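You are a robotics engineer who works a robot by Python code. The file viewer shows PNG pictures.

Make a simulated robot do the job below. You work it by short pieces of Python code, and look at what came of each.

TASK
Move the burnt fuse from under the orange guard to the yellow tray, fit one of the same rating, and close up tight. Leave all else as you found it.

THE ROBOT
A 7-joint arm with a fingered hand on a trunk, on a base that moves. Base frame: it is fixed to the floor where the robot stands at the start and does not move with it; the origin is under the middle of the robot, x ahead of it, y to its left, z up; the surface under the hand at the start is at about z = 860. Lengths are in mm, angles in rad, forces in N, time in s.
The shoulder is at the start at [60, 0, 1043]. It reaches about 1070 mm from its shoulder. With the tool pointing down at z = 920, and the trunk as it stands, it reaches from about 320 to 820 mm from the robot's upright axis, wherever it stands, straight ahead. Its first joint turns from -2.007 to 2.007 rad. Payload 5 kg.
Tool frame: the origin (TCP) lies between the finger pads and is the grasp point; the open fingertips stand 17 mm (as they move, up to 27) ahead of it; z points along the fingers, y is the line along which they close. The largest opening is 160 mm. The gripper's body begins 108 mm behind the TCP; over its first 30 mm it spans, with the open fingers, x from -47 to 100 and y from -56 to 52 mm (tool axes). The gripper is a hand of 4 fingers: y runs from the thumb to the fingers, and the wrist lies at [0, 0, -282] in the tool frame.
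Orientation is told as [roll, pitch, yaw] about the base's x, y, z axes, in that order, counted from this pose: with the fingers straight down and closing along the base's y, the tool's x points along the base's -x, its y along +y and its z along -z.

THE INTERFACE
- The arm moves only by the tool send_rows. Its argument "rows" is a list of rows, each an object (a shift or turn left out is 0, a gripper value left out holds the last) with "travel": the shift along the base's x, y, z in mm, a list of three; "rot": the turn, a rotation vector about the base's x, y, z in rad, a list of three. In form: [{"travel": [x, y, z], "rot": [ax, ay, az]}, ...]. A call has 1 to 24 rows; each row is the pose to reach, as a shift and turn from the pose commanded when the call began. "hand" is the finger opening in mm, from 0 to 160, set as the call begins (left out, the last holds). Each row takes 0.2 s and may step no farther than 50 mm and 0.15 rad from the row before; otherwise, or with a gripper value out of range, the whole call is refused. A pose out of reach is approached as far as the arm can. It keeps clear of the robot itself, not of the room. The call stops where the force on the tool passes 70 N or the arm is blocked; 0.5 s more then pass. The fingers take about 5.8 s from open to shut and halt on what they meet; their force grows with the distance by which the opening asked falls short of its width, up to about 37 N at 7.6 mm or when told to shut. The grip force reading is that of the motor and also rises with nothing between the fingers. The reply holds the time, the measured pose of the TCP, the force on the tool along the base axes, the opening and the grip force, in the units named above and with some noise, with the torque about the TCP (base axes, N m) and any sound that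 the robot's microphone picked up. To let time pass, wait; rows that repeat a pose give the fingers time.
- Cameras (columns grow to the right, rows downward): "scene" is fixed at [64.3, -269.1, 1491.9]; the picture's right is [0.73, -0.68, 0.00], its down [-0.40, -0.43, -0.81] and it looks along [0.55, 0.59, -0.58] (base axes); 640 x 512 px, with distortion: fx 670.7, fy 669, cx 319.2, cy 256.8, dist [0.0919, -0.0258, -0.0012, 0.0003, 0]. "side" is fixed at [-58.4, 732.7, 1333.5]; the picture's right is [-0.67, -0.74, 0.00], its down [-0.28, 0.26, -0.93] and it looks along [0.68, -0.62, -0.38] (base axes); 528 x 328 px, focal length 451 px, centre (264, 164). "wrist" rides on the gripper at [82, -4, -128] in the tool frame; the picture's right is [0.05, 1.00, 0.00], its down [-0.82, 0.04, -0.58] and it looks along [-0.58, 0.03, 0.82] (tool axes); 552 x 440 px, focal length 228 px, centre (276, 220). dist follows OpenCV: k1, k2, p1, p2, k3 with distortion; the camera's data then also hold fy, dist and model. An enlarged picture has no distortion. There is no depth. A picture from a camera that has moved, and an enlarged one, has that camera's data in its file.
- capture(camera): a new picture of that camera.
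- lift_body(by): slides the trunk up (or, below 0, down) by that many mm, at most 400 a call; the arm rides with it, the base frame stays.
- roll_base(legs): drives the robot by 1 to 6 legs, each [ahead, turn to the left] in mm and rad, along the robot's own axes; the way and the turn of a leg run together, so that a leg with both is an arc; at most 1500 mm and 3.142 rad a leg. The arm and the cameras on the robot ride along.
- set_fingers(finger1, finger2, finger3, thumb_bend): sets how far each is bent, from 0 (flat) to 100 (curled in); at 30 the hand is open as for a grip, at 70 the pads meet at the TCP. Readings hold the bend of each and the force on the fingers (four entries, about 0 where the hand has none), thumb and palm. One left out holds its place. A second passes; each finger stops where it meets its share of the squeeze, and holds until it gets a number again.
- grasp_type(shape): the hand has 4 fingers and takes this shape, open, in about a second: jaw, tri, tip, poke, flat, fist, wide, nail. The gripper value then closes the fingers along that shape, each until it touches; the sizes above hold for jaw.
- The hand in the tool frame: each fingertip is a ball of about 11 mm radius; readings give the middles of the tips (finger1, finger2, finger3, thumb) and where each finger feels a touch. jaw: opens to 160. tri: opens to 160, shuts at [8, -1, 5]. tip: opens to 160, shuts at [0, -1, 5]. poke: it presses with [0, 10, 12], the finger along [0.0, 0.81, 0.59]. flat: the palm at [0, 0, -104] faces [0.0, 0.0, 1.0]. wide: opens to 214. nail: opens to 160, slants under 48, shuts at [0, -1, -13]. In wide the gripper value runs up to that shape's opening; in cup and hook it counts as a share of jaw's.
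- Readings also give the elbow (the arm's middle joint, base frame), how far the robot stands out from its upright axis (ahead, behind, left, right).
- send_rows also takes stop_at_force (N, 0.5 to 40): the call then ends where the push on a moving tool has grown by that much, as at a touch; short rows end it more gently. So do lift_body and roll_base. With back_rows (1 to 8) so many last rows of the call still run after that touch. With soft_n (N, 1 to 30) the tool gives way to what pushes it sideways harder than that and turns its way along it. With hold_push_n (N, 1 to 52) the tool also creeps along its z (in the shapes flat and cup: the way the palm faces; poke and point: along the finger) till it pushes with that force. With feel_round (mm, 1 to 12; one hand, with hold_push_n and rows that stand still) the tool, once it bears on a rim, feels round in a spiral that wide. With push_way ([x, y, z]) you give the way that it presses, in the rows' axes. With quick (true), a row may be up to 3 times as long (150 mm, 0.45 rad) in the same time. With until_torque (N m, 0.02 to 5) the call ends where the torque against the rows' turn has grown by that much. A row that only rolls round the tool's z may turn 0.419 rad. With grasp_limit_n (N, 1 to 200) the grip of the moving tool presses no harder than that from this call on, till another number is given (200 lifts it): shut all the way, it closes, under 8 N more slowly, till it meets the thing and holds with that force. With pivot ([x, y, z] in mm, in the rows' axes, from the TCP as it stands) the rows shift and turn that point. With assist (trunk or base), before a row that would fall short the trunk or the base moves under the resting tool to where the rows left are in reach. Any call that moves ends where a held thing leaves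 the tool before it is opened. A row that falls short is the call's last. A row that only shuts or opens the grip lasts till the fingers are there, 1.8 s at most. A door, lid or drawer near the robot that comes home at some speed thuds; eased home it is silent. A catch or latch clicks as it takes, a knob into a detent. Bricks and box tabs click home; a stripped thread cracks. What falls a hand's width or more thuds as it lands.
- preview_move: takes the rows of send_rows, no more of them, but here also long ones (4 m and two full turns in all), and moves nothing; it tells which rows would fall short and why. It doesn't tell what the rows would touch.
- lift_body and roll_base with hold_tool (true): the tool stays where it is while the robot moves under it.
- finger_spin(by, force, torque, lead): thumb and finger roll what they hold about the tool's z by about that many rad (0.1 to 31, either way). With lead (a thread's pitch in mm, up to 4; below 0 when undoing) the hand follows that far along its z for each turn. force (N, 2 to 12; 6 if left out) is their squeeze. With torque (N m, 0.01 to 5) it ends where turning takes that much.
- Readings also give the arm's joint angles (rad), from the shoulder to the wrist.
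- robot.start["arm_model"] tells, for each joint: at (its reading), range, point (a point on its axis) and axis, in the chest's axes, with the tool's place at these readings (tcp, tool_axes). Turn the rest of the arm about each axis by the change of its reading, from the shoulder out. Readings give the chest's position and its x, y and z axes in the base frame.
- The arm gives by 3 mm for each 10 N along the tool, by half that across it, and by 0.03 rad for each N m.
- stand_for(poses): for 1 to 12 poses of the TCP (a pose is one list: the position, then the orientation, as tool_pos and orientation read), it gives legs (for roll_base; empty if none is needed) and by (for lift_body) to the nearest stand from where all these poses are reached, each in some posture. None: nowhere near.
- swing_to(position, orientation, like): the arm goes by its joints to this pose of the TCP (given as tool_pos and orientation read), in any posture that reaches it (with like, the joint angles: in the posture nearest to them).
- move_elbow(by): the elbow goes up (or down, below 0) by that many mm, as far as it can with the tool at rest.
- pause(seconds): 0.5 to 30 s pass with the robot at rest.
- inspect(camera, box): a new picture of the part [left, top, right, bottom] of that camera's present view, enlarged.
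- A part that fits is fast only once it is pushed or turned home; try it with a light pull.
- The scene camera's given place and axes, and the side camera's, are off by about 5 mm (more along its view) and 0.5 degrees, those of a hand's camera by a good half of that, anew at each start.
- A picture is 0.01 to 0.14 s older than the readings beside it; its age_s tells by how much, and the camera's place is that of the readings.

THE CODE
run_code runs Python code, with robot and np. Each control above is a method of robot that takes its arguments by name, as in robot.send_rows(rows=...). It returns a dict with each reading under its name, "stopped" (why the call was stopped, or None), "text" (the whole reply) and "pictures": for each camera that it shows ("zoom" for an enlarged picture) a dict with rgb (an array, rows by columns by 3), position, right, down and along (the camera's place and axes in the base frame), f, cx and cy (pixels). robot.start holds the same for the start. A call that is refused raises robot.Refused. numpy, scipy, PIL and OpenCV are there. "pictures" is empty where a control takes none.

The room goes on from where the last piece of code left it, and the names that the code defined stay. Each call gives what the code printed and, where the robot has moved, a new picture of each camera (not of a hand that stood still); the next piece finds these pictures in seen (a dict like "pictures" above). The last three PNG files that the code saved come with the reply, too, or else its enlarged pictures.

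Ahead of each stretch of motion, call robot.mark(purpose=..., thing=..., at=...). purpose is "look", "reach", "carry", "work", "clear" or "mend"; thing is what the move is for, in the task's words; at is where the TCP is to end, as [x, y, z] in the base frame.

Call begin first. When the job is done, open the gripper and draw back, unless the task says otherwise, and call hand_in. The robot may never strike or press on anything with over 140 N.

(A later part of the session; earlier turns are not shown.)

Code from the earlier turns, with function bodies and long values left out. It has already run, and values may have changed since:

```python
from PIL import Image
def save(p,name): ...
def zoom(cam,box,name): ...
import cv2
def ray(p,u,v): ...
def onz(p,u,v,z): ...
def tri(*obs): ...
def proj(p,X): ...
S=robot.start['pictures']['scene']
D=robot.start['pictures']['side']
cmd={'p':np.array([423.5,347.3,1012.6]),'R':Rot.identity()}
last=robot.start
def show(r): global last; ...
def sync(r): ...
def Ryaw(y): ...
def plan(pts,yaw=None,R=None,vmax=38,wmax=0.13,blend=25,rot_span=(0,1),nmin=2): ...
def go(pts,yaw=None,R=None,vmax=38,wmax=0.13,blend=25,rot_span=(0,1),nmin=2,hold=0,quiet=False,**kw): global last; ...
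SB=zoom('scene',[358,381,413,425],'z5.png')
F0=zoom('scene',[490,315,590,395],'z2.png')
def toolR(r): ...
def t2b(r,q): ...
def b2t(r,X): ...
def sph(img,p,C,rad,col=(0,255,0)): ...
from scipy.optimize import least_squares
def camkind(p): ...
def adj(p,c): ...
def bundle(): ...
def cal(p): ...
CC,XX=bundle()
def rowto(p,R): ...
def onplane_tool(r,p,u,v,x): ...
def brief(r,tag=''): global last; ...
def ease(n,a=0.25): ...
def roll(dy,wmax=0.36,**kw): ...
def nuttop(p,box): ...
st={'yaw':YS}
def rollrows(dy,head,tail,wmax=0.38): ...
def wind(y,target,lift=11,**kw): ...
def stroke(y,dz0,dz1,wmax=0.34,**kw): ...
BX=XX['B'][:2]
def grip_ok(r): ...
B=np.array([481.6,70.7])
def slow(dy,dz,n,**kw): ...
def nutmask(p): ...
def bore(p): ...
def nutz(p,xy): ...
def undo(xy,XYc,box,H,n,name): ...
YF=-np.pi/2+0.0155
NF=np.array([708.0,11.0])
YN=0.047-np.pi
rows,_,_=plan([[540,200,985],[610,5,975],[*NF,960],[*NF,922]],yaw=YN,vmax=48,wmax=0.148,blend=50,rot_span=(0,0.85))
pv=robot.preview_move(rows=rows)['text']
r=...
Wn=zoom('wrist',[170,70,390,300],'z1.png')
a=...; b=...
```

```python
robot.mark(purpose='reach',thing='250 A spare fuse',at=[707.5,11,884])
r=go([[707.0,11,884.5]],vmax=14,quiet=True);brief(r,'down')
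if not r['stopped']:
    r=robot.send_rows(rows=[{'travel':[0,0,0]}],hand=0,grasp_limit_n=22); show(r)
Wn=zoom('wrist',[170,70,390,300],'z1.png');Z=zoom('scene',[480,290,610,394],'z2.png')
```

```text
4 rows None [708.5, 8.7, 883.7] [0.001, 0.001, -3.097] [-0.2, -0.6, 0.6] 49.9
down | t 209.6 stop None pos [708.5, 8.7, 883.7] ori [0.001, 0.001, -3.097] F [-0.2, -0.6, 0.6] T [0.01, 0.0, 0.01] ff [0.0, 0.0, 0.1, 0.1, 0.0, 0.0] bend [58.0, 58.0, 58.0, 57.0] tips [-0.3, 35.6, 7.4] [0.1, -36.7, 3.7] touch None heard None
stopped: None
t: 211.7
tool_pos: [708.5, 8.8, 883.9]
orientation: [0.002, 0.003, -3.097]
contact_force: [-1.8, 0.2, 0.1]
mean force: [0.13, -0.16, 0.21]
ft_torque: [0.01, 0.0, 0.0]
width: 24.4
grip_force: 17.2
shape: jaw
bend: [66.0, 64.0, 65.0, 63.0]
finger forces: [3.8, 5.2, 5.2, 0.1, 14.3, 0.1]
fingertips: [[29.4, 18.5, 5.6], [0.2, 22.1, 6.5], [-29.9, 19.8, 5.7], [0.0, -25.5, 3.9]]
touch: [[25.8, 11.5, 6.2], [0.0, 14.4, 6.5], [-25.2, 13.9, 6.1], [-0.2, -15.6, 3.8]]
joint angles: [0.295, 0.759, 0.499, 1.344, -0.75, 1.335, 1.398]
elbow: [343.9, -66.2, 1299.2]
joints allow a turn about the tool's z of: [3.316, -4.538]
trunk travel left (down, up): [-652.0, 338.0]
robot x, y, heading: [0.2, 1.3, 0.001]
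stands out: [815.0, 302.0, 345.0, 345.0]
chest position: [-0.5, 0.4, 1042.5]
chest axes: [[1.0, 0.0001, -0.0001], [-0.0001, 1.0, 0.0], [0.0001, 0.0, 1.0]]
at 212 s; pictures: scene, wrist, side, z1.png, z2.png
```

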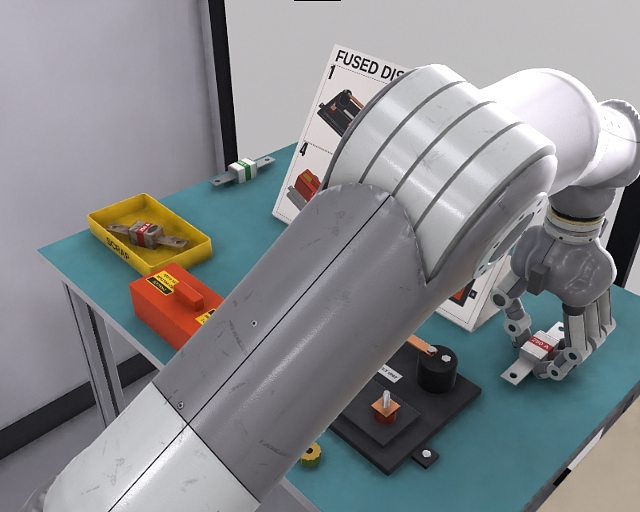

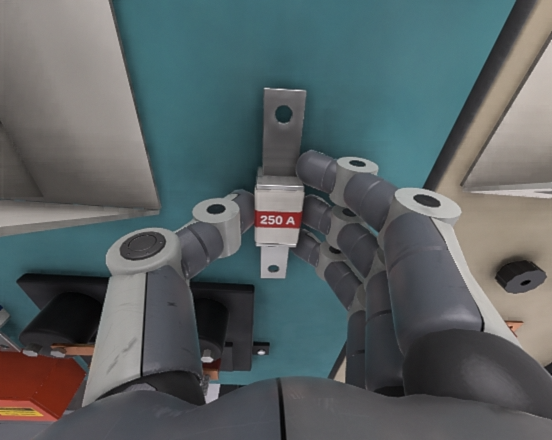

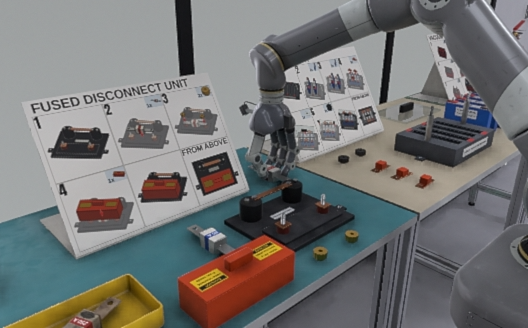

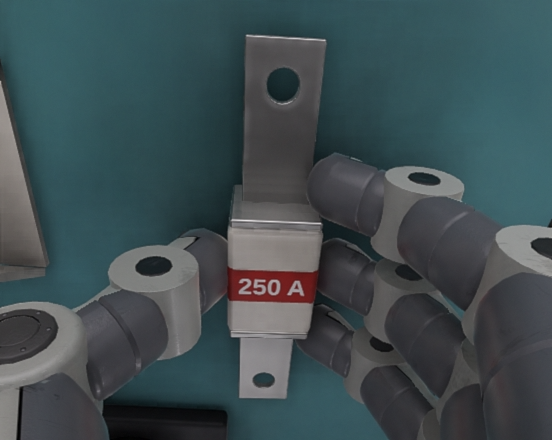

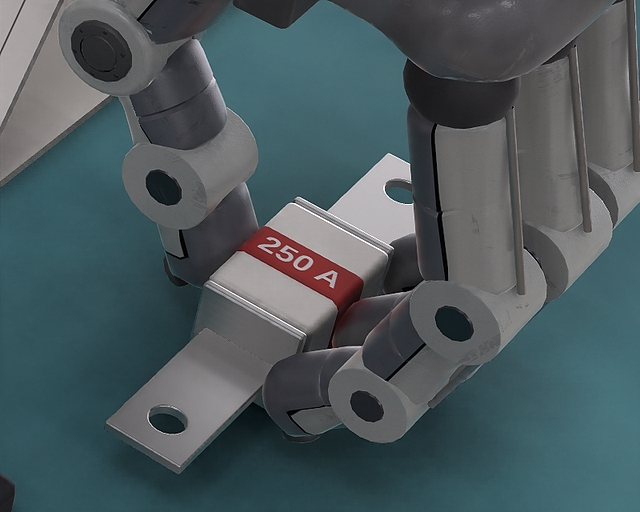

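```python
robot.mark(purpose='carry',thing='250 A spare fuse',at=[481.8,130.8,907])
r=go([[707,11,965],[560,90,965],[481.8,131,960],[481.8,131,933]],yaw=YF,vmax=32,wmax=0.14,blend=30,rot_span=(0.15,0.88),quiet=True);st['yaw']=YF;brief(r,'over studs');print(r['joint angles'])
Wh=zoom('wrist',[236,78,332,155],'z1.png');Wk=zoom('wrist',[228,225,320,298],'z2.png');Sh=zoom('scene',[285,310,430,426],'z3.png')
```

```text
21 rows None [483.4, 131.4, 933.1] [0.001, 0.0, -1.559] [0.8, -0.2, -0.4] 24.1
over studs | t 216.3 stop None pos [483.4, 131.4, 933.1] ori [0.001, 0.0, -1.559] F [0.8, -0.2, -0.4] T [0.0, 0.0, 0.02] ff [5.4, 7.9, 7.2, 0.0, 19.8, 0.0] bend [66.0, 64.0, 65.0, 63.0] tips [0.2, 22.1, 6.5] [0.5, -25.0, 3.5] touch [[26.6, 11.8, 7.1], [-0.9, 13.6, 5.6], [-25.4, 13.8, 5.6], [-0.3, -15.7, 3.7]] heard None
[0.56, 0.272, 0.969, 2.046, -0.581, 1.121, 0.236]
at 216 s; pictures: scene, wrist, side, z1.png, z2.png, z3.png
```

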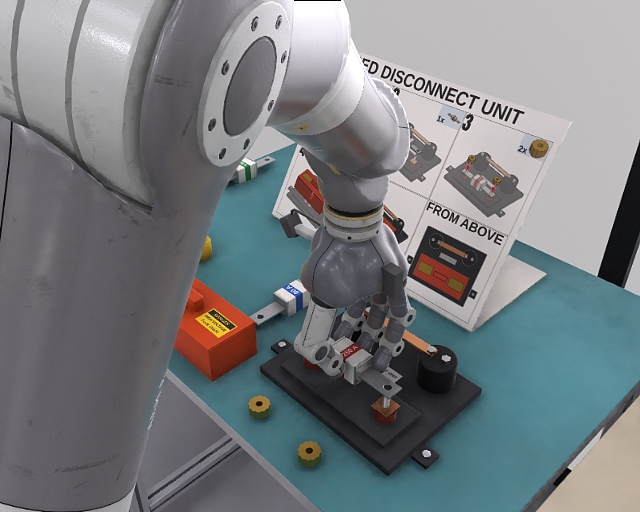

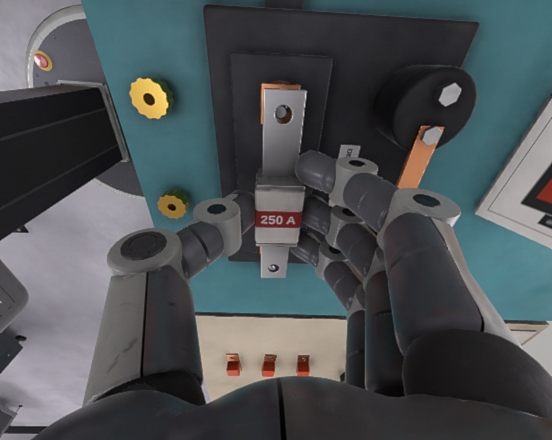

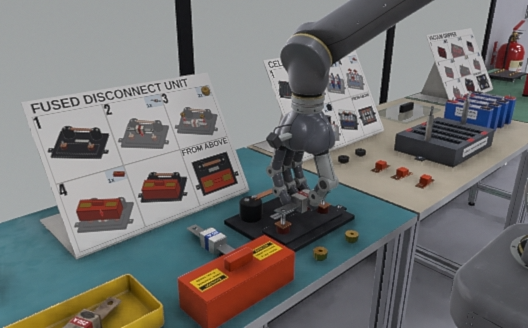

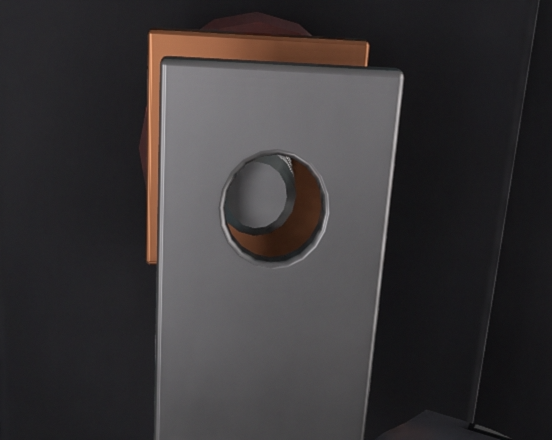

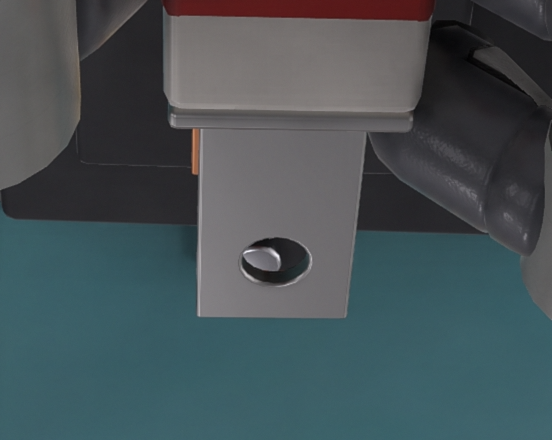

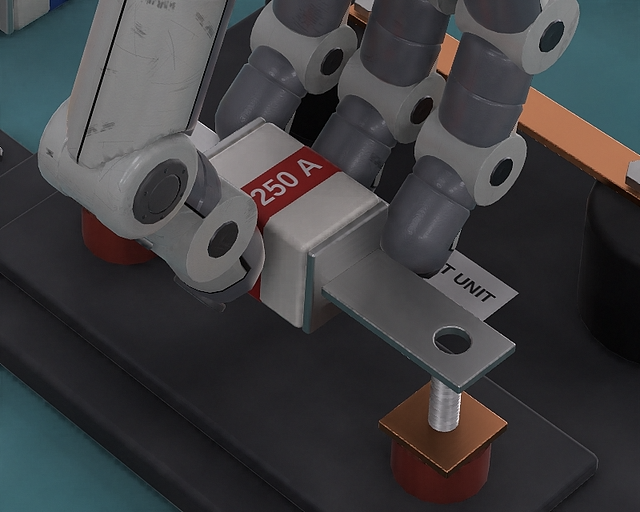

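```python
hBt=tri((cal(Wk),275.5,261.5),(cal(Sh),452,340));sBt=tri((cal(Wk),260,259),(cal(SB),331.5,131));print(hBt,sBt)
zt=hBt[0][2]
print('A hole',onz(cal(Wh),274,208,zt),'stud',onz(cal(Wh),259,194,920))
print('B hole',onz(cal(Wk),275.5,261.5,zt),'stud',onz(cal(Wk),260,259,919.8), proj(cal(Wk),XX['B']))
```

```text
(array([483.5,  71.3, 926.8]), [0.1, 0.1]) (array([480.5,  68.7, 923.3]), [1.1, 1.1])
A hole [481.76  191.235 926.8  ] stud [480.472 191.187 920.   ]
B hole [483.524  71.271 926.8  ] stud [481.609  64.122 919.8  ] [265.109 226.796]
at 216 s; pictures: none, as the robot has not moved
```

```python
robot.mark(purpose='carry',thing='250 A spare fuse',at=[482,131,906.5])
r=go([[480.5,130.8,930],[480.5,130.8,903]],vmax=3.5,blend=1,stop_at_force=5,quiet=True);brief(r,'seat');print([l for l in r['text'].split('\n') if 'heard' in l])
Wh=zoom('wrist',[236,78,332,155],'z1.png');Dh=zoom('side',[268,183,348,233],'z2.png');Sh=zoom('scene',[285,320,430,436],'z3.png')
```

```text
12 rows stopped in row 12: the force on the tool changed by as much as was asked; the commanded pose now lies on the row's line, as far along as the tool got [482.8, 130.1, 906.9] [0.004, -0.002, -1.562] [-0.2, -1.3, -1.7] 23.9
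seat | t 219.2 stop stopped in row 12: the force on the tool changed by as much as was asked; the commanded pose now lies on the row's line, as far along as the tool got pos [482.8, 130.1, 906.9] ori [0.004, -0.002, -1.562] F [-0.2, -1.3, -1.7] T [0.02, 0.01, -0.02] ff [5.4, 8.2, 7.5, 0.0, 20.8, 0.0] bend [66.0, 64.0, 66.0, 63.0] tips [0.2, 22.1, 6.5] [0.5, -25.0, 3.5] touch [[26.3, 11.7, 7.4], [-0.6, 13.9, 6.4], [-24.8, 13.6, 6.2], [0.5, -15.7, 4.3]] heard None
[]
at 219 s; pictures: scene, wrist, side, z1.png, z2.png, z3.png
```

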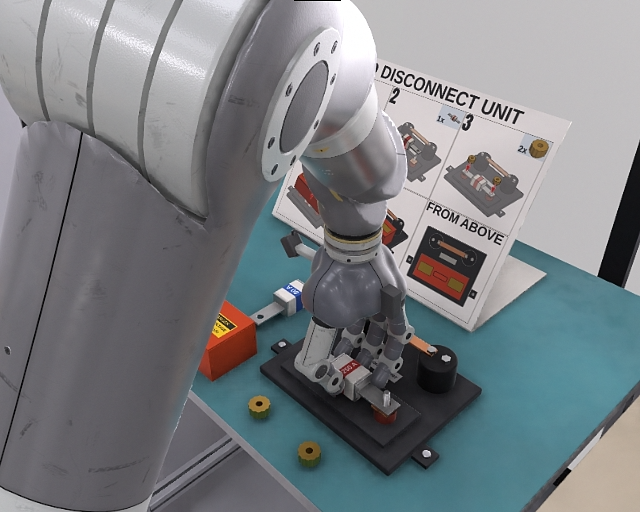

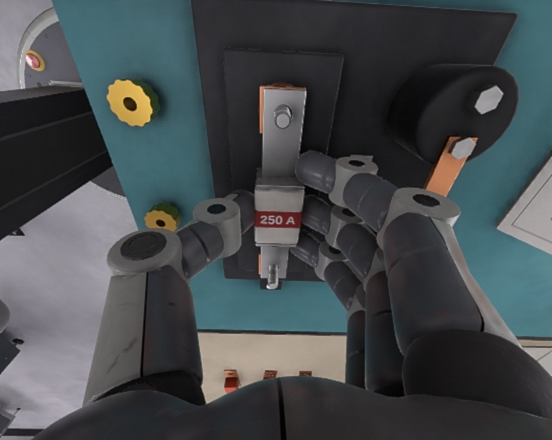

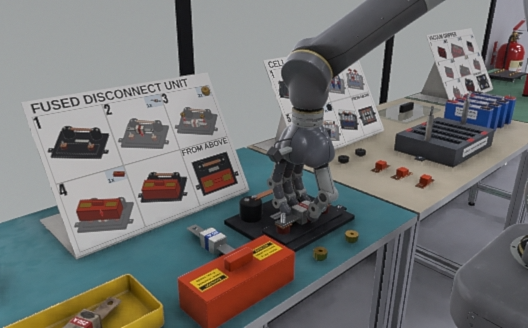

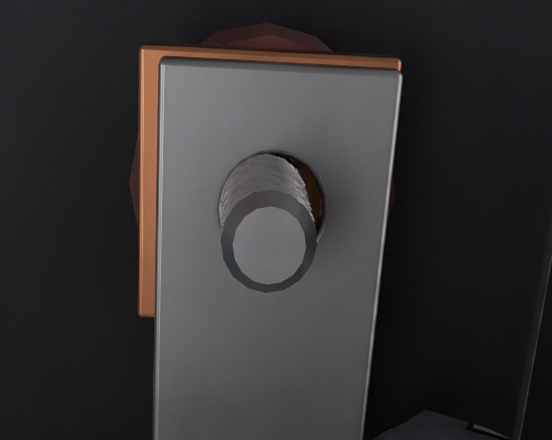

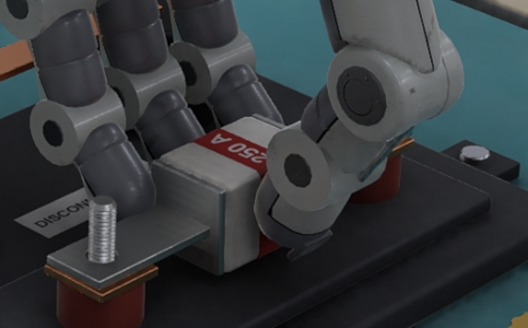

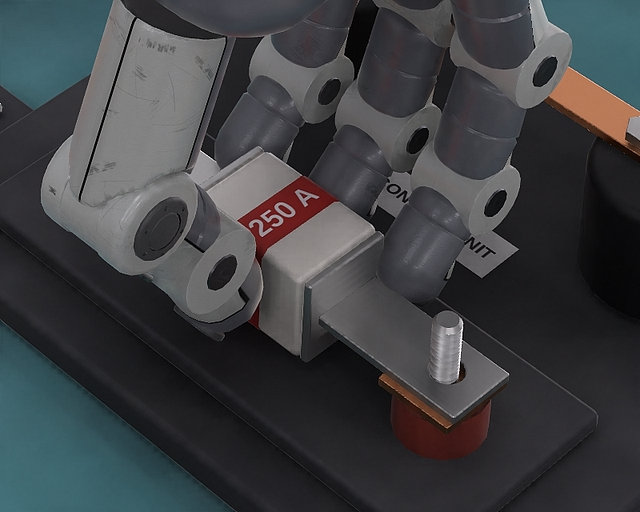

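```python
cmd['p']=np.array([481.3,130.5,906.9])
robot.mark(purpose='clear',thing='250 A spare fuse',at=[481.3,130.5,945])
r=robot.send_rows(rows=[{'travel':[0,0,0]}],hand=44,grasp_limit_n=200);brief(r,'open')
r=go([[481.3,130.5,946]],vmax=20,quiet=True)
NB=np.array([385.7,95.3]);YT=1.15;YU=-4.35
robot.mark(purpose='reach',thing='first nut for the new fuse',at=[*NB,881])
r=robot.set_fingers(finger1=0,finger3=0,finger2=60,thumb_bend=61);brief(r,'shape')
def cross(xy,yaw,zs,n=7):
    """shift across while turning slowly, roll the rest, then sink by the heights zs"""
    p0=cmd['p'].copy();dy=yaw-st['yaw'];s=np.sign(dy);d=np.r_[np.array(xy)-p0[:2],0]
    head=[0.07]+[0.145]*(n-1);tail=[0.14,0.06]+[0]*(len(zs)-2);mid=abs(dy)-sum(head)-sum(tail)
    m=int(np.ceil(mid/0.36+0.6));w=np.ones(m);w[0]=w[-1]=0.7;w=w/w.sum()*mid
    tr=[d*f for f in ease(n,0.4)]+[d]*m+[d+[0,0,z-p0[2]] for z in zs]
    rows=[{'travel':t.tolist(),'rot':[0,0,float(s*c)]} for t,c in zip(tr,np.cumsum(head+list(w)+tail))]
    assert len(rows)<=24,len(rows)
    r=robot.send_rows(rows=rows);cmd['p']=np.array([*xy,zs[-1]],float);st['yaw']=yaw;cmd['R']=Ryaw(yaw);brief(r,'cross');return r
r=cross(NB,YT,[940,926,910,899,895]);print(r['joint angles'])
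Wb=zoom('wrist',[231,165,323,239],'z1.png');Sb=zoom('scene',[275,425,345,481],'z2.png')
b=onz(cal(Wb),*bore(Wb),879.3);print(b,b2t(r,b))
```

```text
open | t 220.3 stop None pos [482.9, 130.1, 906.8] ori [0.004, -0.002, -1.562] F [-0.4, -0.1, 0.5] T [-0.03, 0.03, 0.0] ff [0.0, 0.1, 0.1, 0.1, 0.0, 0.0] bend [59.0, 59.0, 59.0, 59.0] tips [0.7, 32.1, 5.7] [0.1, -34.6, 4.5] touch None heard None
2 rows None [483.4, 130.3, 945.5] [0.003, -0.002, -1.559] [0.4, -0.1, -0.9] 44.6
shape | t 222.4 stop None pos [483.4, 130.3, 945.4] ori [0.001, -0.002, -1.561] F [0.3, 1.0, -0.8] T [0.02, -0.01, 0.03] ff [0.0, 0.1, 0.1, 0.1, 0.0, 0.0] bend [28.0, 60.0, 27.0, 61.0] tips [0.5, 30.1, 6.6] [-0.3, -31.2, 4.0] touch None heard None
cross | t 226.1 stop None pos [386.7, 94.9, 895.5] ori [0.005, 0.001, 1.149] F [0.3, -0.1, 1.0] T [-0.01, 0.01, -0.02] ff [0.0, 0.0, 0.0, 0.1, 0.0, 0.1] bend [0.0, 60.0, 1.0, 61.0] tips [0.5, 30.1, 6.6] [-0.3, -31.2, 4.0] touch None heard None
[0.483, -0.003, 0.763, 2.37, -0.232, 0.908, -2.683]
[387.309  94.754 879.3  ] [-0.132 -0.696 16.197]
at 226 s; pictures: scene, wrist, side, z1.png, z2.png
```

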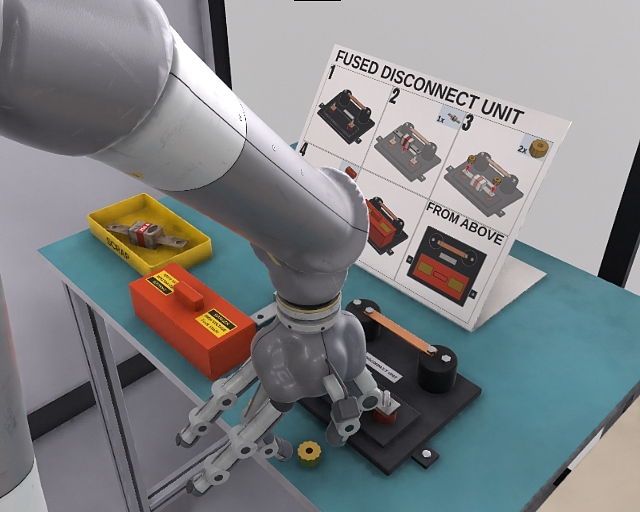

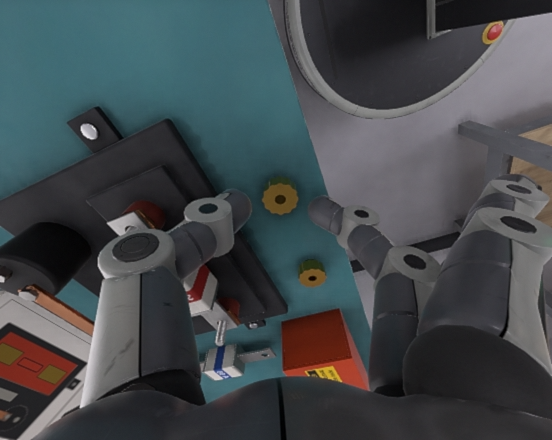

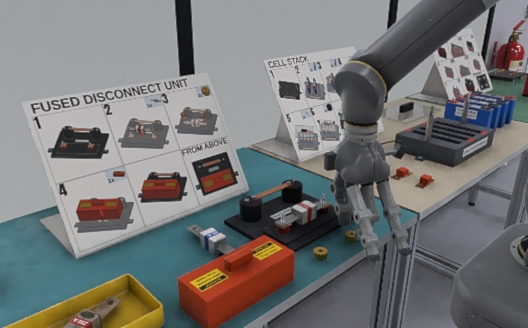

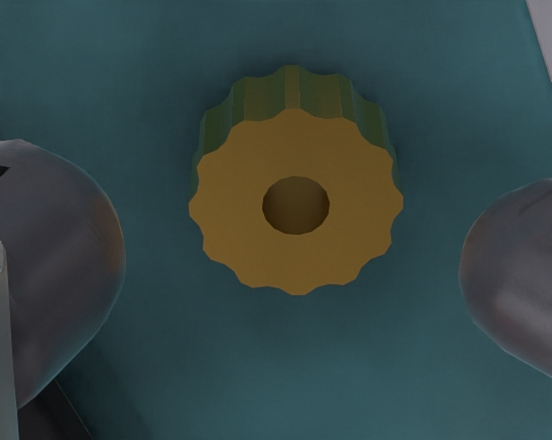

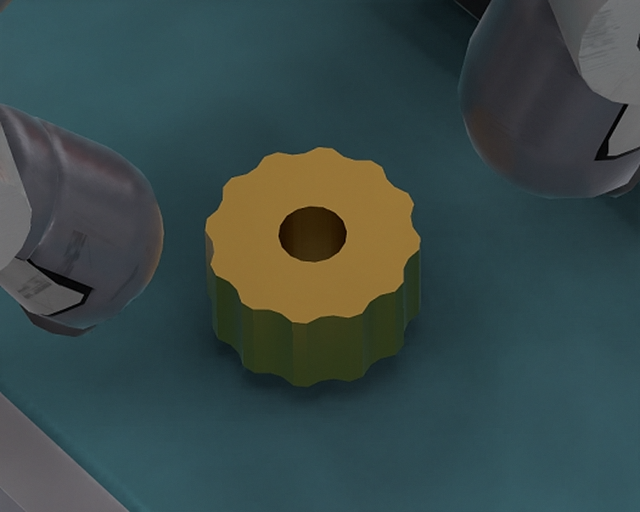

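```python
r=go([[*NB,880.3]],vmax=8,quiet=True)
r=robot.set_fingers(finger2=66.6,thumb_bend=66.3); brief(r,'grip')
Wb=zoom('wrist',[231,180,323,254],'z0.png');print(bore(Wb))
if grip_ok(r):
    robot.mark(purpose='carry',thing='first nut for the new fuse',at=[*B,924])
    r=go([[*NB,955],[481,70.8,955],[481,70.8,942]],vmax=22,blend=25,quiet=True);brief(r,'above');print(r['joint angles'])
Wb=zoom('wrist',[231,165,323,239],'z1.png');Sb=zoom('scene',[355,358,425,414],'z2.png');Db=zoom('side',[295,172,355,210],'z3.png')
print(bore(Wb),bore(Sb))
if bore(Wb) and bore(Sb): print(tri((cal(Wb),*bore(Wb)),(cal(Sb),*bore(Sb))))
```

```text
2 rows None [386.2, 93.8, 879.8] [0.005, 0.001, 1.147] [0.5, -0.4, 0.6] 144.8
grip | t 228.0 stop None pos [387.1, 93.2, 880.3] ori [0.003, 0.001, 1.147] F [-0.3, -0.5, 1.5] T [-0.02, 0.01, -0.01] ff [0.0, 10.6, 0.0, 0.0, 11.1, 0.0] bend [0.0, 63.0, 1.0, 67.0] tips [0.4, 22.6, 8.6] [-0.2, -20.3, 5.6] touch [None, [2.2, 15.3, 9.0], None, [-0.9, -11.3, 4.8]] heard None
(306.23419189453125, 182.62753295898438)
11 rows None [482.8, 70.3, 941.4] [0.005, 0.001, 1.149] [0.0, 0.8, -1.1] 134.6
above | t 230.5 stop None pos [482.8, 70.3, 941.4] ori [0.005, 0.001, 1.149] F [0.0, 0.8, -1.1] T [0.01, 0.0, 0.0] ff [0.1, 11.7, 0.0, 0.0, 11.8, 0.0] bend [0.0, 63.0, 1.0, 66.0] tips [0.4, 22.6, 8.6] [1.0, -20.2, 3.8] touch [None, [1.2, 14.7, 6.2], None, [-1.2, -10.0, 4.3]] heard None
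[0.527, 0.166, 0.747, 2.073, -0.44, 1.121, -2.73]
(309.36993408203125, 270.70166015625) (275.52630615234375, 200.71495056152344)
(array([481.5,  74.1, 937.5]), [0.2, 0.2])
at 231 s; pictures: scene, wrist, side, z1.png, z2.png, z3.png
```

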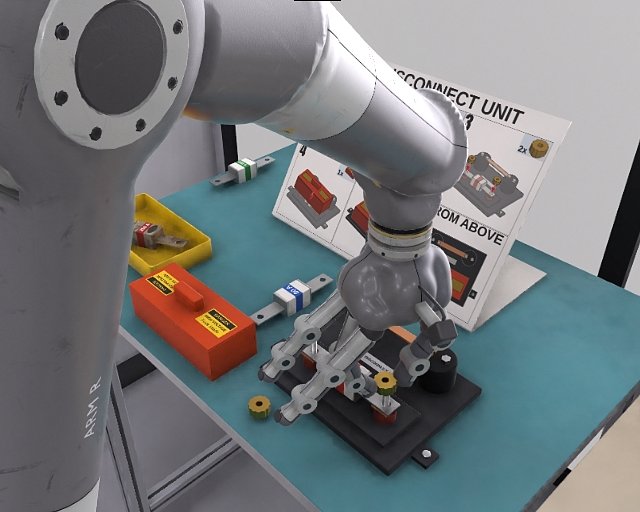

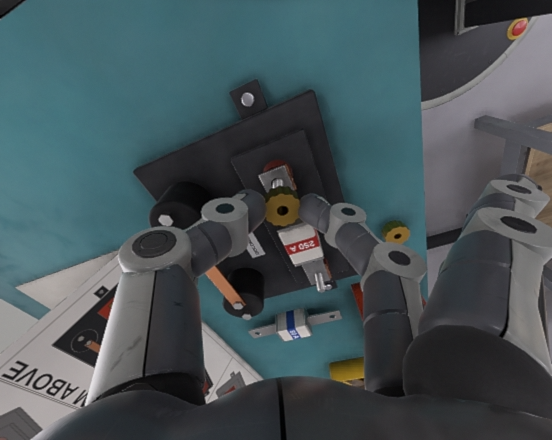

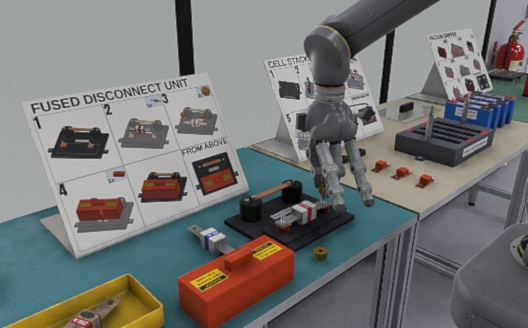

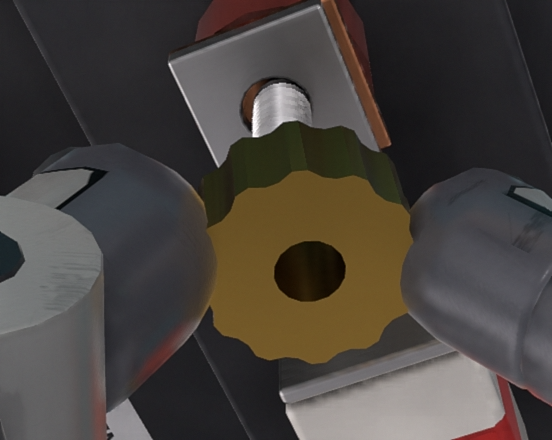

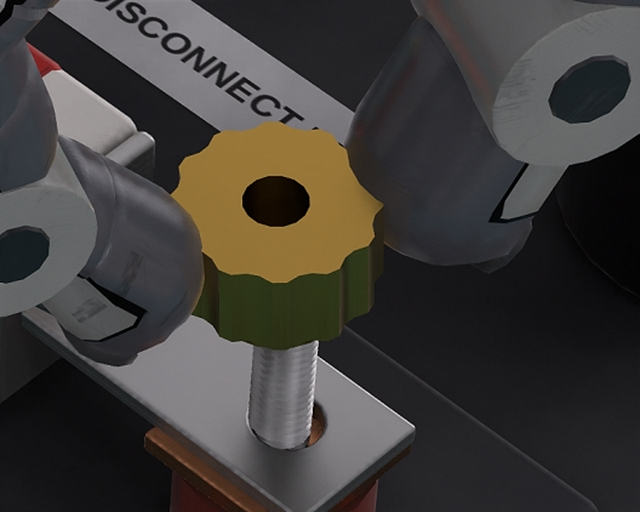

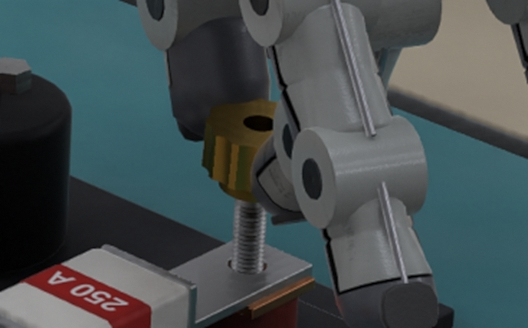

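```python
print(tri((cal(Db),258,123),(cal(Sb),*bore(Sb))),tri((cal(Db),258,123),(cal(Sb),*bore(Sb)),(cal(Wb),*bore(Wb))))
def circ(C,ax,h,rad,n=48):
    ax=ax/np.linalg.norm(ax);a=np.cross(ax,[1,0,0]);a/=np.linalg.norm(a);b=np.cross(ax,a)
    return [C+ax*h+rad*(np.cos(t)*a+np.sin(t)*b) for t in np.linspace(0,2*np.pi,n,endpoint=False)]
def borecontour(p):
    cs,h=cv2.findContours(nutmask(p),cv2.RETR_CCOMP,cv2.CHAIN_APPROX_NONE)
    holes=[c for c,hh in zip(cs,h[0]) if hh[3]>=0 and 800<cv2.contourArea(c)<6000]
    return max(holes,key=cv2.contourArea)[:,0,:].astype(float)
def fitnut(ps,C0):
    data=[[ray(cal(p),u,v) for u,v in borecontour(p)[::2]] for p in ps]
    def res(x):
        ax=np.array([x[3],x[4],1]);out=[]
        for rs in data:
            for o,d in rs:
                X=o+d*((x[:3]-o)@ax)/(d@ax);out.append(np.linalg.norm(X-x[:3])-x[5])
        return np.array(out)
    s=least_squares(res,np.r_[C0,0,0,4.2]);return s.x,np.std(s.fun)
x,e=fitnut([Wb,Sb],[481.5,73,939]);print(x,e)
def drawnut(ps,C,ax,stud):
    for i,p in enumerate(ps):
        img=np.ascontiguousarray(p['rgb']).astype(np.uint8).copy()
        img=np.clip(img*1.5,0,255).astype(np.uint8)
        for h,rad in ((0,13),(0,4.2),(-12.5,13),(-17.5,8.5)):
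            for X in circ(C,ax,h,rad): cv2.circle(img,tuple(int(round(a)) for a in proj(cal(p),X)),1,(0,255,0),-1)
        for h,rad in ((0,2.9),(-19.5,4)):
            for X in circ(stud,np.array([0,0,1.]),h,rad,16): cv2.circle(img,tuple(int(round(a)) for a in proj(cal(p),X)),1,(255,0,0),-1)
        Image.fromarray(img).save(f'z{i+1}.png')
Ct=tri((cal(Db),258,123),(cal(Sb),*bore(Sb)))[0];ax=np.array([x[3],x[4],1]);ax/=np.linalg.norm(ax)
print('bottom',Ct-17.5*ax,'stud',XX['B'])
Db2=zoom('side',[308,180,338,199],'z0.png')
drawnut([Wb,Sb,Db2],Ct,ax,XX['B'])
```

```text
(array([479.7,  72.2, 940.4]), [0.3, 0.3]) (array([480.2,  72.3, 940.3]), [0.3, 0.7, 0.8])
[481.604  74.235 937.299  -0.053  -0.002   4.151] 0.18380542258529411
bottom [480.625  72.236 922.924] stud [481.993  70.859 919.794]
at 231 s; pictures: z1.png, z2.png, z3.png
```

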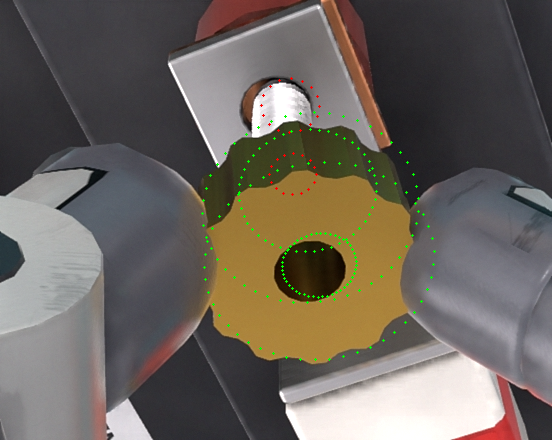

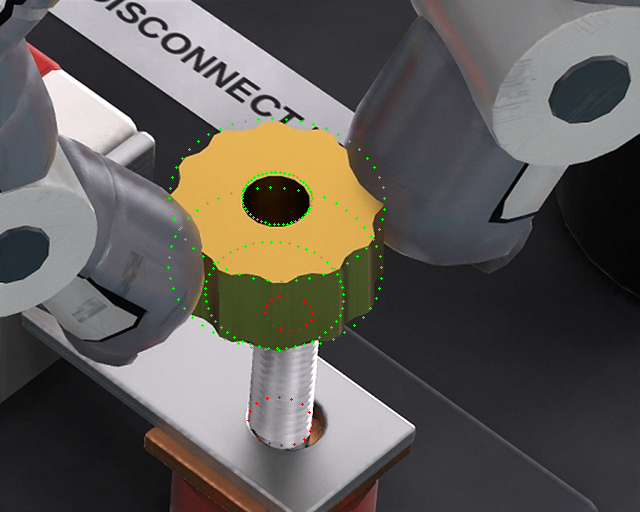

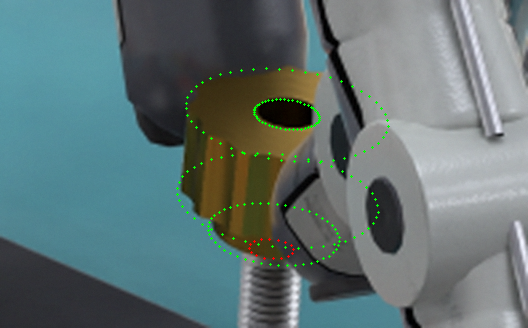

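```python
def darkbore(p,guess,rad=45):
    g=cv2.GaussianBlur(np.asarray(p['rgb']).astype(np.uint8),(5,5),0)[...,0].astype(float)
    u0,v0=[int(round(a)) for a in guess];sub=g[v0-25:v0+25,u0-rad:u0+rad]
    thr=(np.percentile(sub,5)+np.percentile(sub,70))/2
    m=(sub<thr).astype(np.uint8);m=cv2.morphologyEx(m,cv2.MORPH_OPEN,np.ones((7,7),np.uint8))
    n,lab,stt,cen=cv2.connectedComponentsWithStats(m);k=1+np.argmax(stt[1:,4]);return cen[k]+[u0-rad,v0-25]
print(darkbore(Db2,proj(cal(Db2),Ct)))
def nutpose(sbox,dbox,guess,stud):
    Wb=zoom('wrist',[231,165,323,239],'z1.png');Sb=zoom('scene',sbox,'z2.png');Db=zoom('side',dbox,'z3.png')
    ub=darkbore(Db,proj(cal(Db),guess));Ct,e=tri((cal(Db),*ub),(cal(Sb),*bore(Sb)))
    x,_=fitnut([Wb,Sb],Ct);ax=np.array([x[3],x[4],1]);ax/=np.linalg.norm(ax)
    print('top',Ct,e,'axis',ax,'bottom-stud',Ct-17.5*ax-stud);drawnut([Wb,Sb,Db],Ct,ax,stud);return Ct,ax
r=go([cmd['p']+[1.4,-1.3,-2]],quiet=True);brief(r)
Ct,ax=nutpose([355,358,425,414],[308,180,338,199],Ct+[1.4,-1.3,-2],XX['B'])
```

```text
[285.4   112.061]
2 rows None [483.5, 69.5, 938.9] [0.005, 0.001, 1.147] [-0.3, 0.8, -1.4] 134.6
 | t 231.3 stop None pos [483.5, 69.5, 938.9] ori [0.005, 0.001, 1.147] F [-0.3, 0.8, -1.4] T [0.03, 0.0, 0.01] ff [0.0, 11.7, 0.0, 0.1, 12.0, 0.0] bend [0.0, 63.0, 1.0, 66.0] tips [0.4, 22.6, 8.6] [1.0, -20.2, 3.8] touch [None, [0.9, 15.2, 7.4], None, [-0.9, -11.6, 5.1]] heard None
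top [481.6  70.5 937.3] [0.2, 0.2] axis [-0.058  0.019  0.998] bottom-stud [ 0.619 -0.693  0.039]
at 231 s; pictures: scene, wrist, side, z1.png, z2.png, z3.png
```

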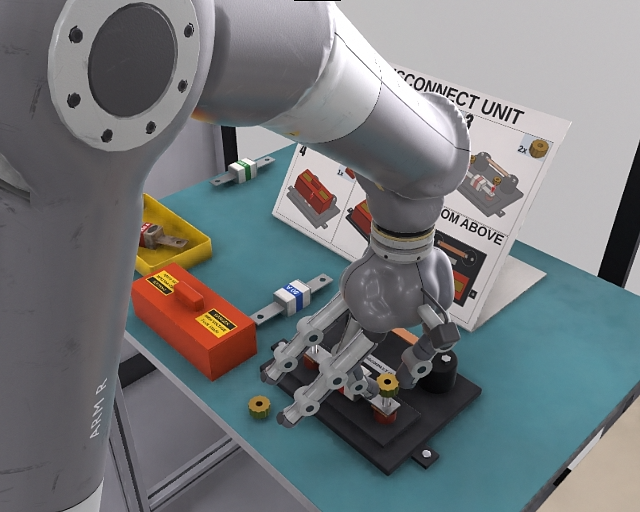

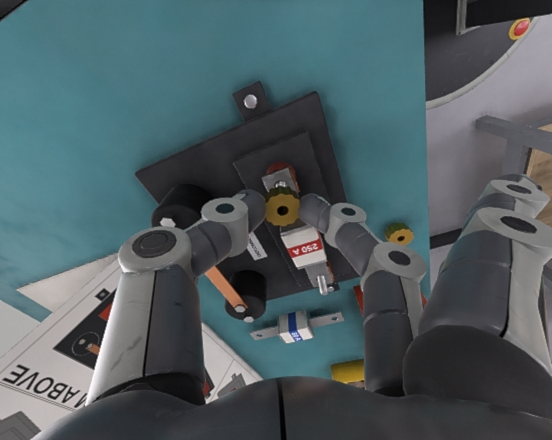

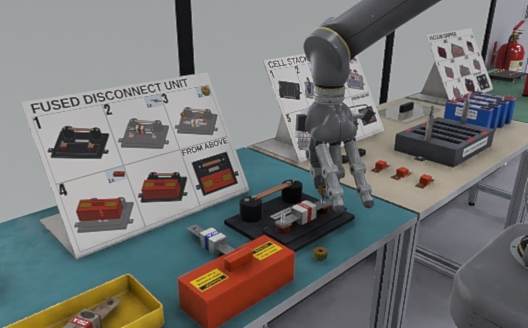

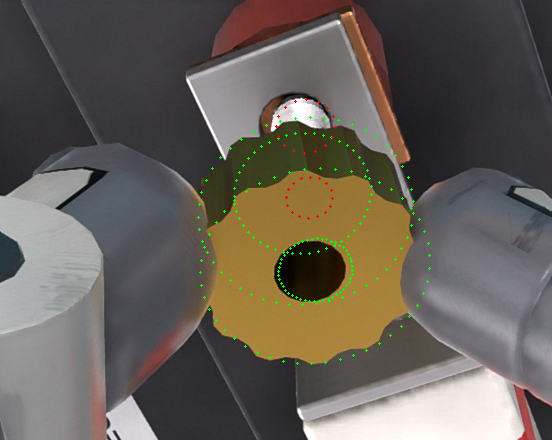

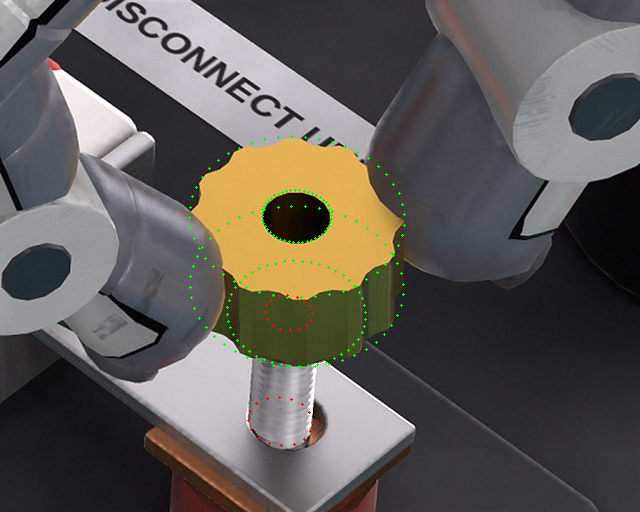

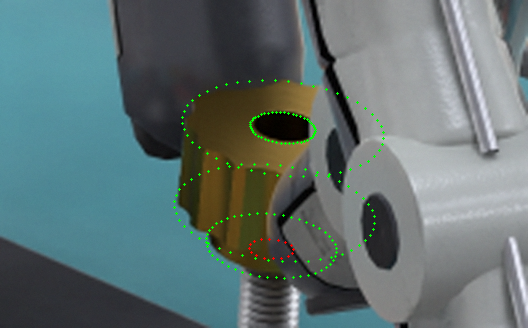

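```python
r=go([cmd['p']+[-0.4,0.4,-4.5]],vmax=1.8,quiet=True);brief(r)
Sb=zoom('scene',[355,358,425,414],'z2.png');h=nutz(Sb,BX);print(h)
if r['contact_force'][2]<2.5 and h[0]<934.5:
    r=go([cmd['p']+[0,0,-11]],vmax=3,quiet=True);brief(r);print([l for l in r['text'].split('\n') if 'heard' in l])
    Sb=zoom('scene',[355,358,425,414],'z2.png');h=nutz(Sb,BX);print(h)
Wb=zoom('wrist',[231,165,323,239],'z1.png');Db=zoom('side',[303,188,343,213],'z3.png')
print(fitnut([Wb,Sb],np.array([*BX,h[0]])),cmd['p'])
```

```text
4 rows None [482.9, 69.0, 934.8] [0.005, 0.001, 1.149] [-0.4, 0.4, -1.5] 134.6
 | t 232.2 stop None pos [482.9, 69.0, 934.8] ori [0.005, 0.001, 1.149] F [-0.4, 0.4, -1.5] T [0.03, 0.0, -0.02] ff [0.0, 12.0, 0.0, 0.0, 11.6, 0.1] bend [0.0, 63.0, 1.0, 66.0] tips [0.4, 22.6, 8.6] [1.0, -20.2, 3.8] touch [None, [0.0, 15.3, 7.3], None, [-0.8, -11.0, 6.0]] heard None
(931.88, 291.8, 244.0)
5 rows None [482.6, 69.6, 923.9] [0.005, 0.001, 1.147] [1.1, 0.9, 0.4] 135.1
 | t 233.4 stop None pos [482.6, 69.6, 923.9] ori [0.005, 0.001, 1.147] F [1.1, 0.9, 0.4] T [0.01, 0.08, -0.03] ff [0.0, 12.2, 0.1, 0.1, 12.9, 0.1] bend [0.0, 64.0, 1.0, 66.0] tips [-0.5, 22.1, 8.1] [0.3, -21.1, 4.4] touch [None, [0.8, 15.1, 7.2], None, [-1.0, -10.8, 5.1]] heard None
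[]
(922.53, 289.1, 297.0)
(array([482.886,  71.835, 921.269,   0.004,  -0.024,   4.155]), np.float64(0.09004328713065073)) [482.   69.9 924.5]
at 233 s; pictures: scene, wrist, side, z2.png, z1.png, z3.png
```

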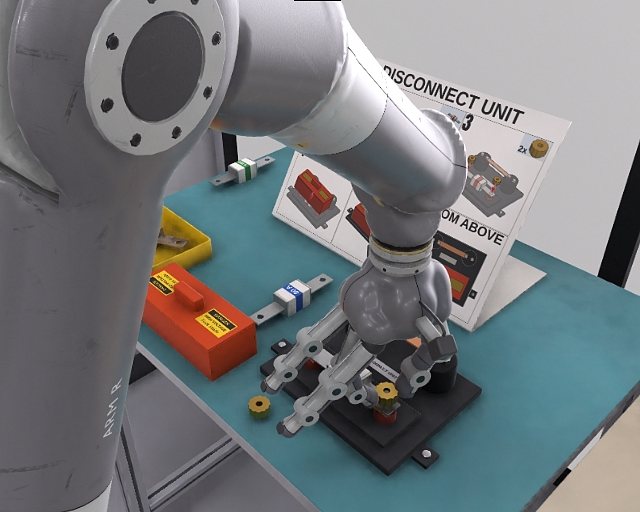

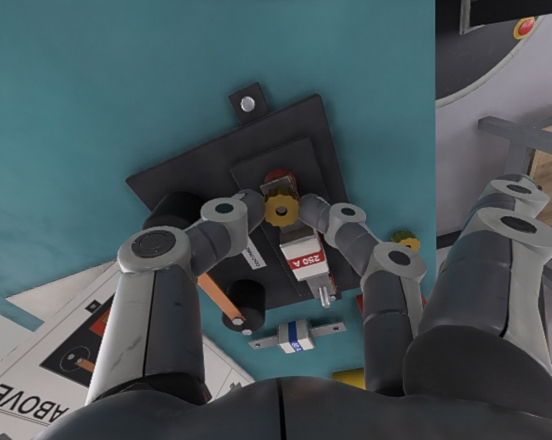

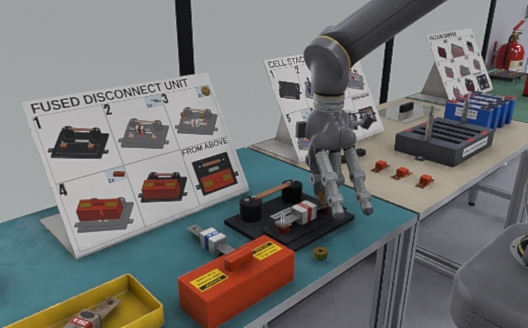

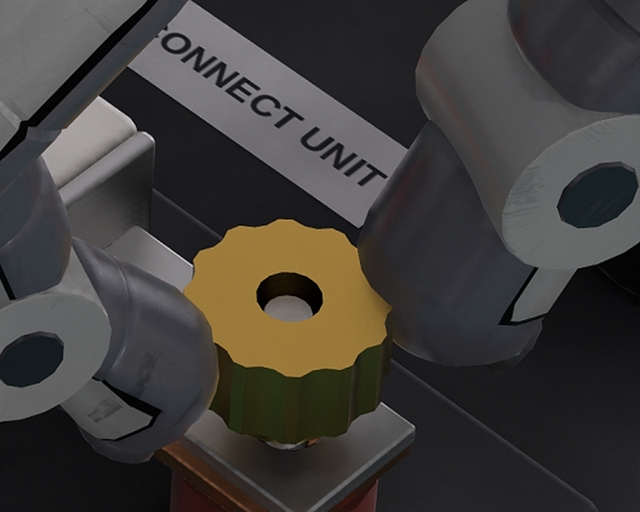

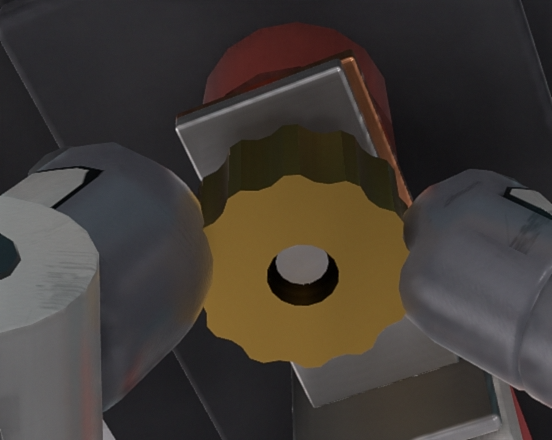

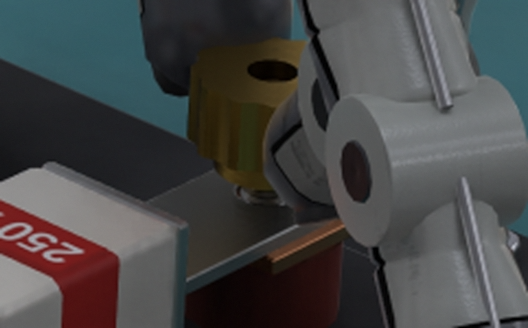

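```python
robot.mark(purpose='work',thing='first nut for the new fuse',at=[*B,923])
def heard(r): return [l for l in r['text'].split('\n') if 'heard' in l]
r=stroke(YU,-0.9,-1.3,wmax=0.31,until_torque=0.25);print(heard(r),r['joint angles'])
Wb=zoom('wrist',[231,165,323,239],'z1.png')
if not r['stopped']:
    r=robot.set_fingers(finger2=61.5,thumb_bend=62.5)
    r=wind(YT,[*B,922.3],lift=max(0,932.5-cmd['p'][2]));print(r['joint angles'])
Sb=zoom('scene',[355,358,425,414],'z2.png');h=nutz(Sb,BX);print(h)
```

```text
stroke | t 238.3 stop None pos [483.7, 69.8, 922.2] ori [-0.001, -0.005, 1.939] F [0.9, 0.2, 1.0] T [-0.01, 0.01, 0.05] ff [0.1, 9.3, 0.0, 0.0, 9.6, 0.0] bend [0.0, 64.0, 1.0, 67.0] tips [0.5, 21.9, 6.7] [-0.5, -21.9, 6.5] touch [None, [0.0, 14.1, 7.3], None, [1.1, -10.9, 5.8]] heard None
[] [-0.08, 0.152, 0.086, 2.096, -0.291, 1.045, 2.665]
wind | t 243.6 stop None pos [483.2, 69.8, 920.4] ori [0.001, 0.0, 1.148] F [0.6, 0.0, -0.4] T [-0.01, 0.01, -0.06] ff [0.1, 0.0, 0.1, 0.1, 0.0, 0.0] bend [0.0, 61.0, 1.0, 62.0] tips [0.0, 29.4, 6.1] [0.3, -29.4, 4.1] touch None heard None
[0.461, 0.192, 0.679, 2.098, -0.435, 1.052, -2.698]
(921.5, 288.7, 302.8)
at 244 s; pictures: scene, wrist, side, z1.png, z2.png
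```

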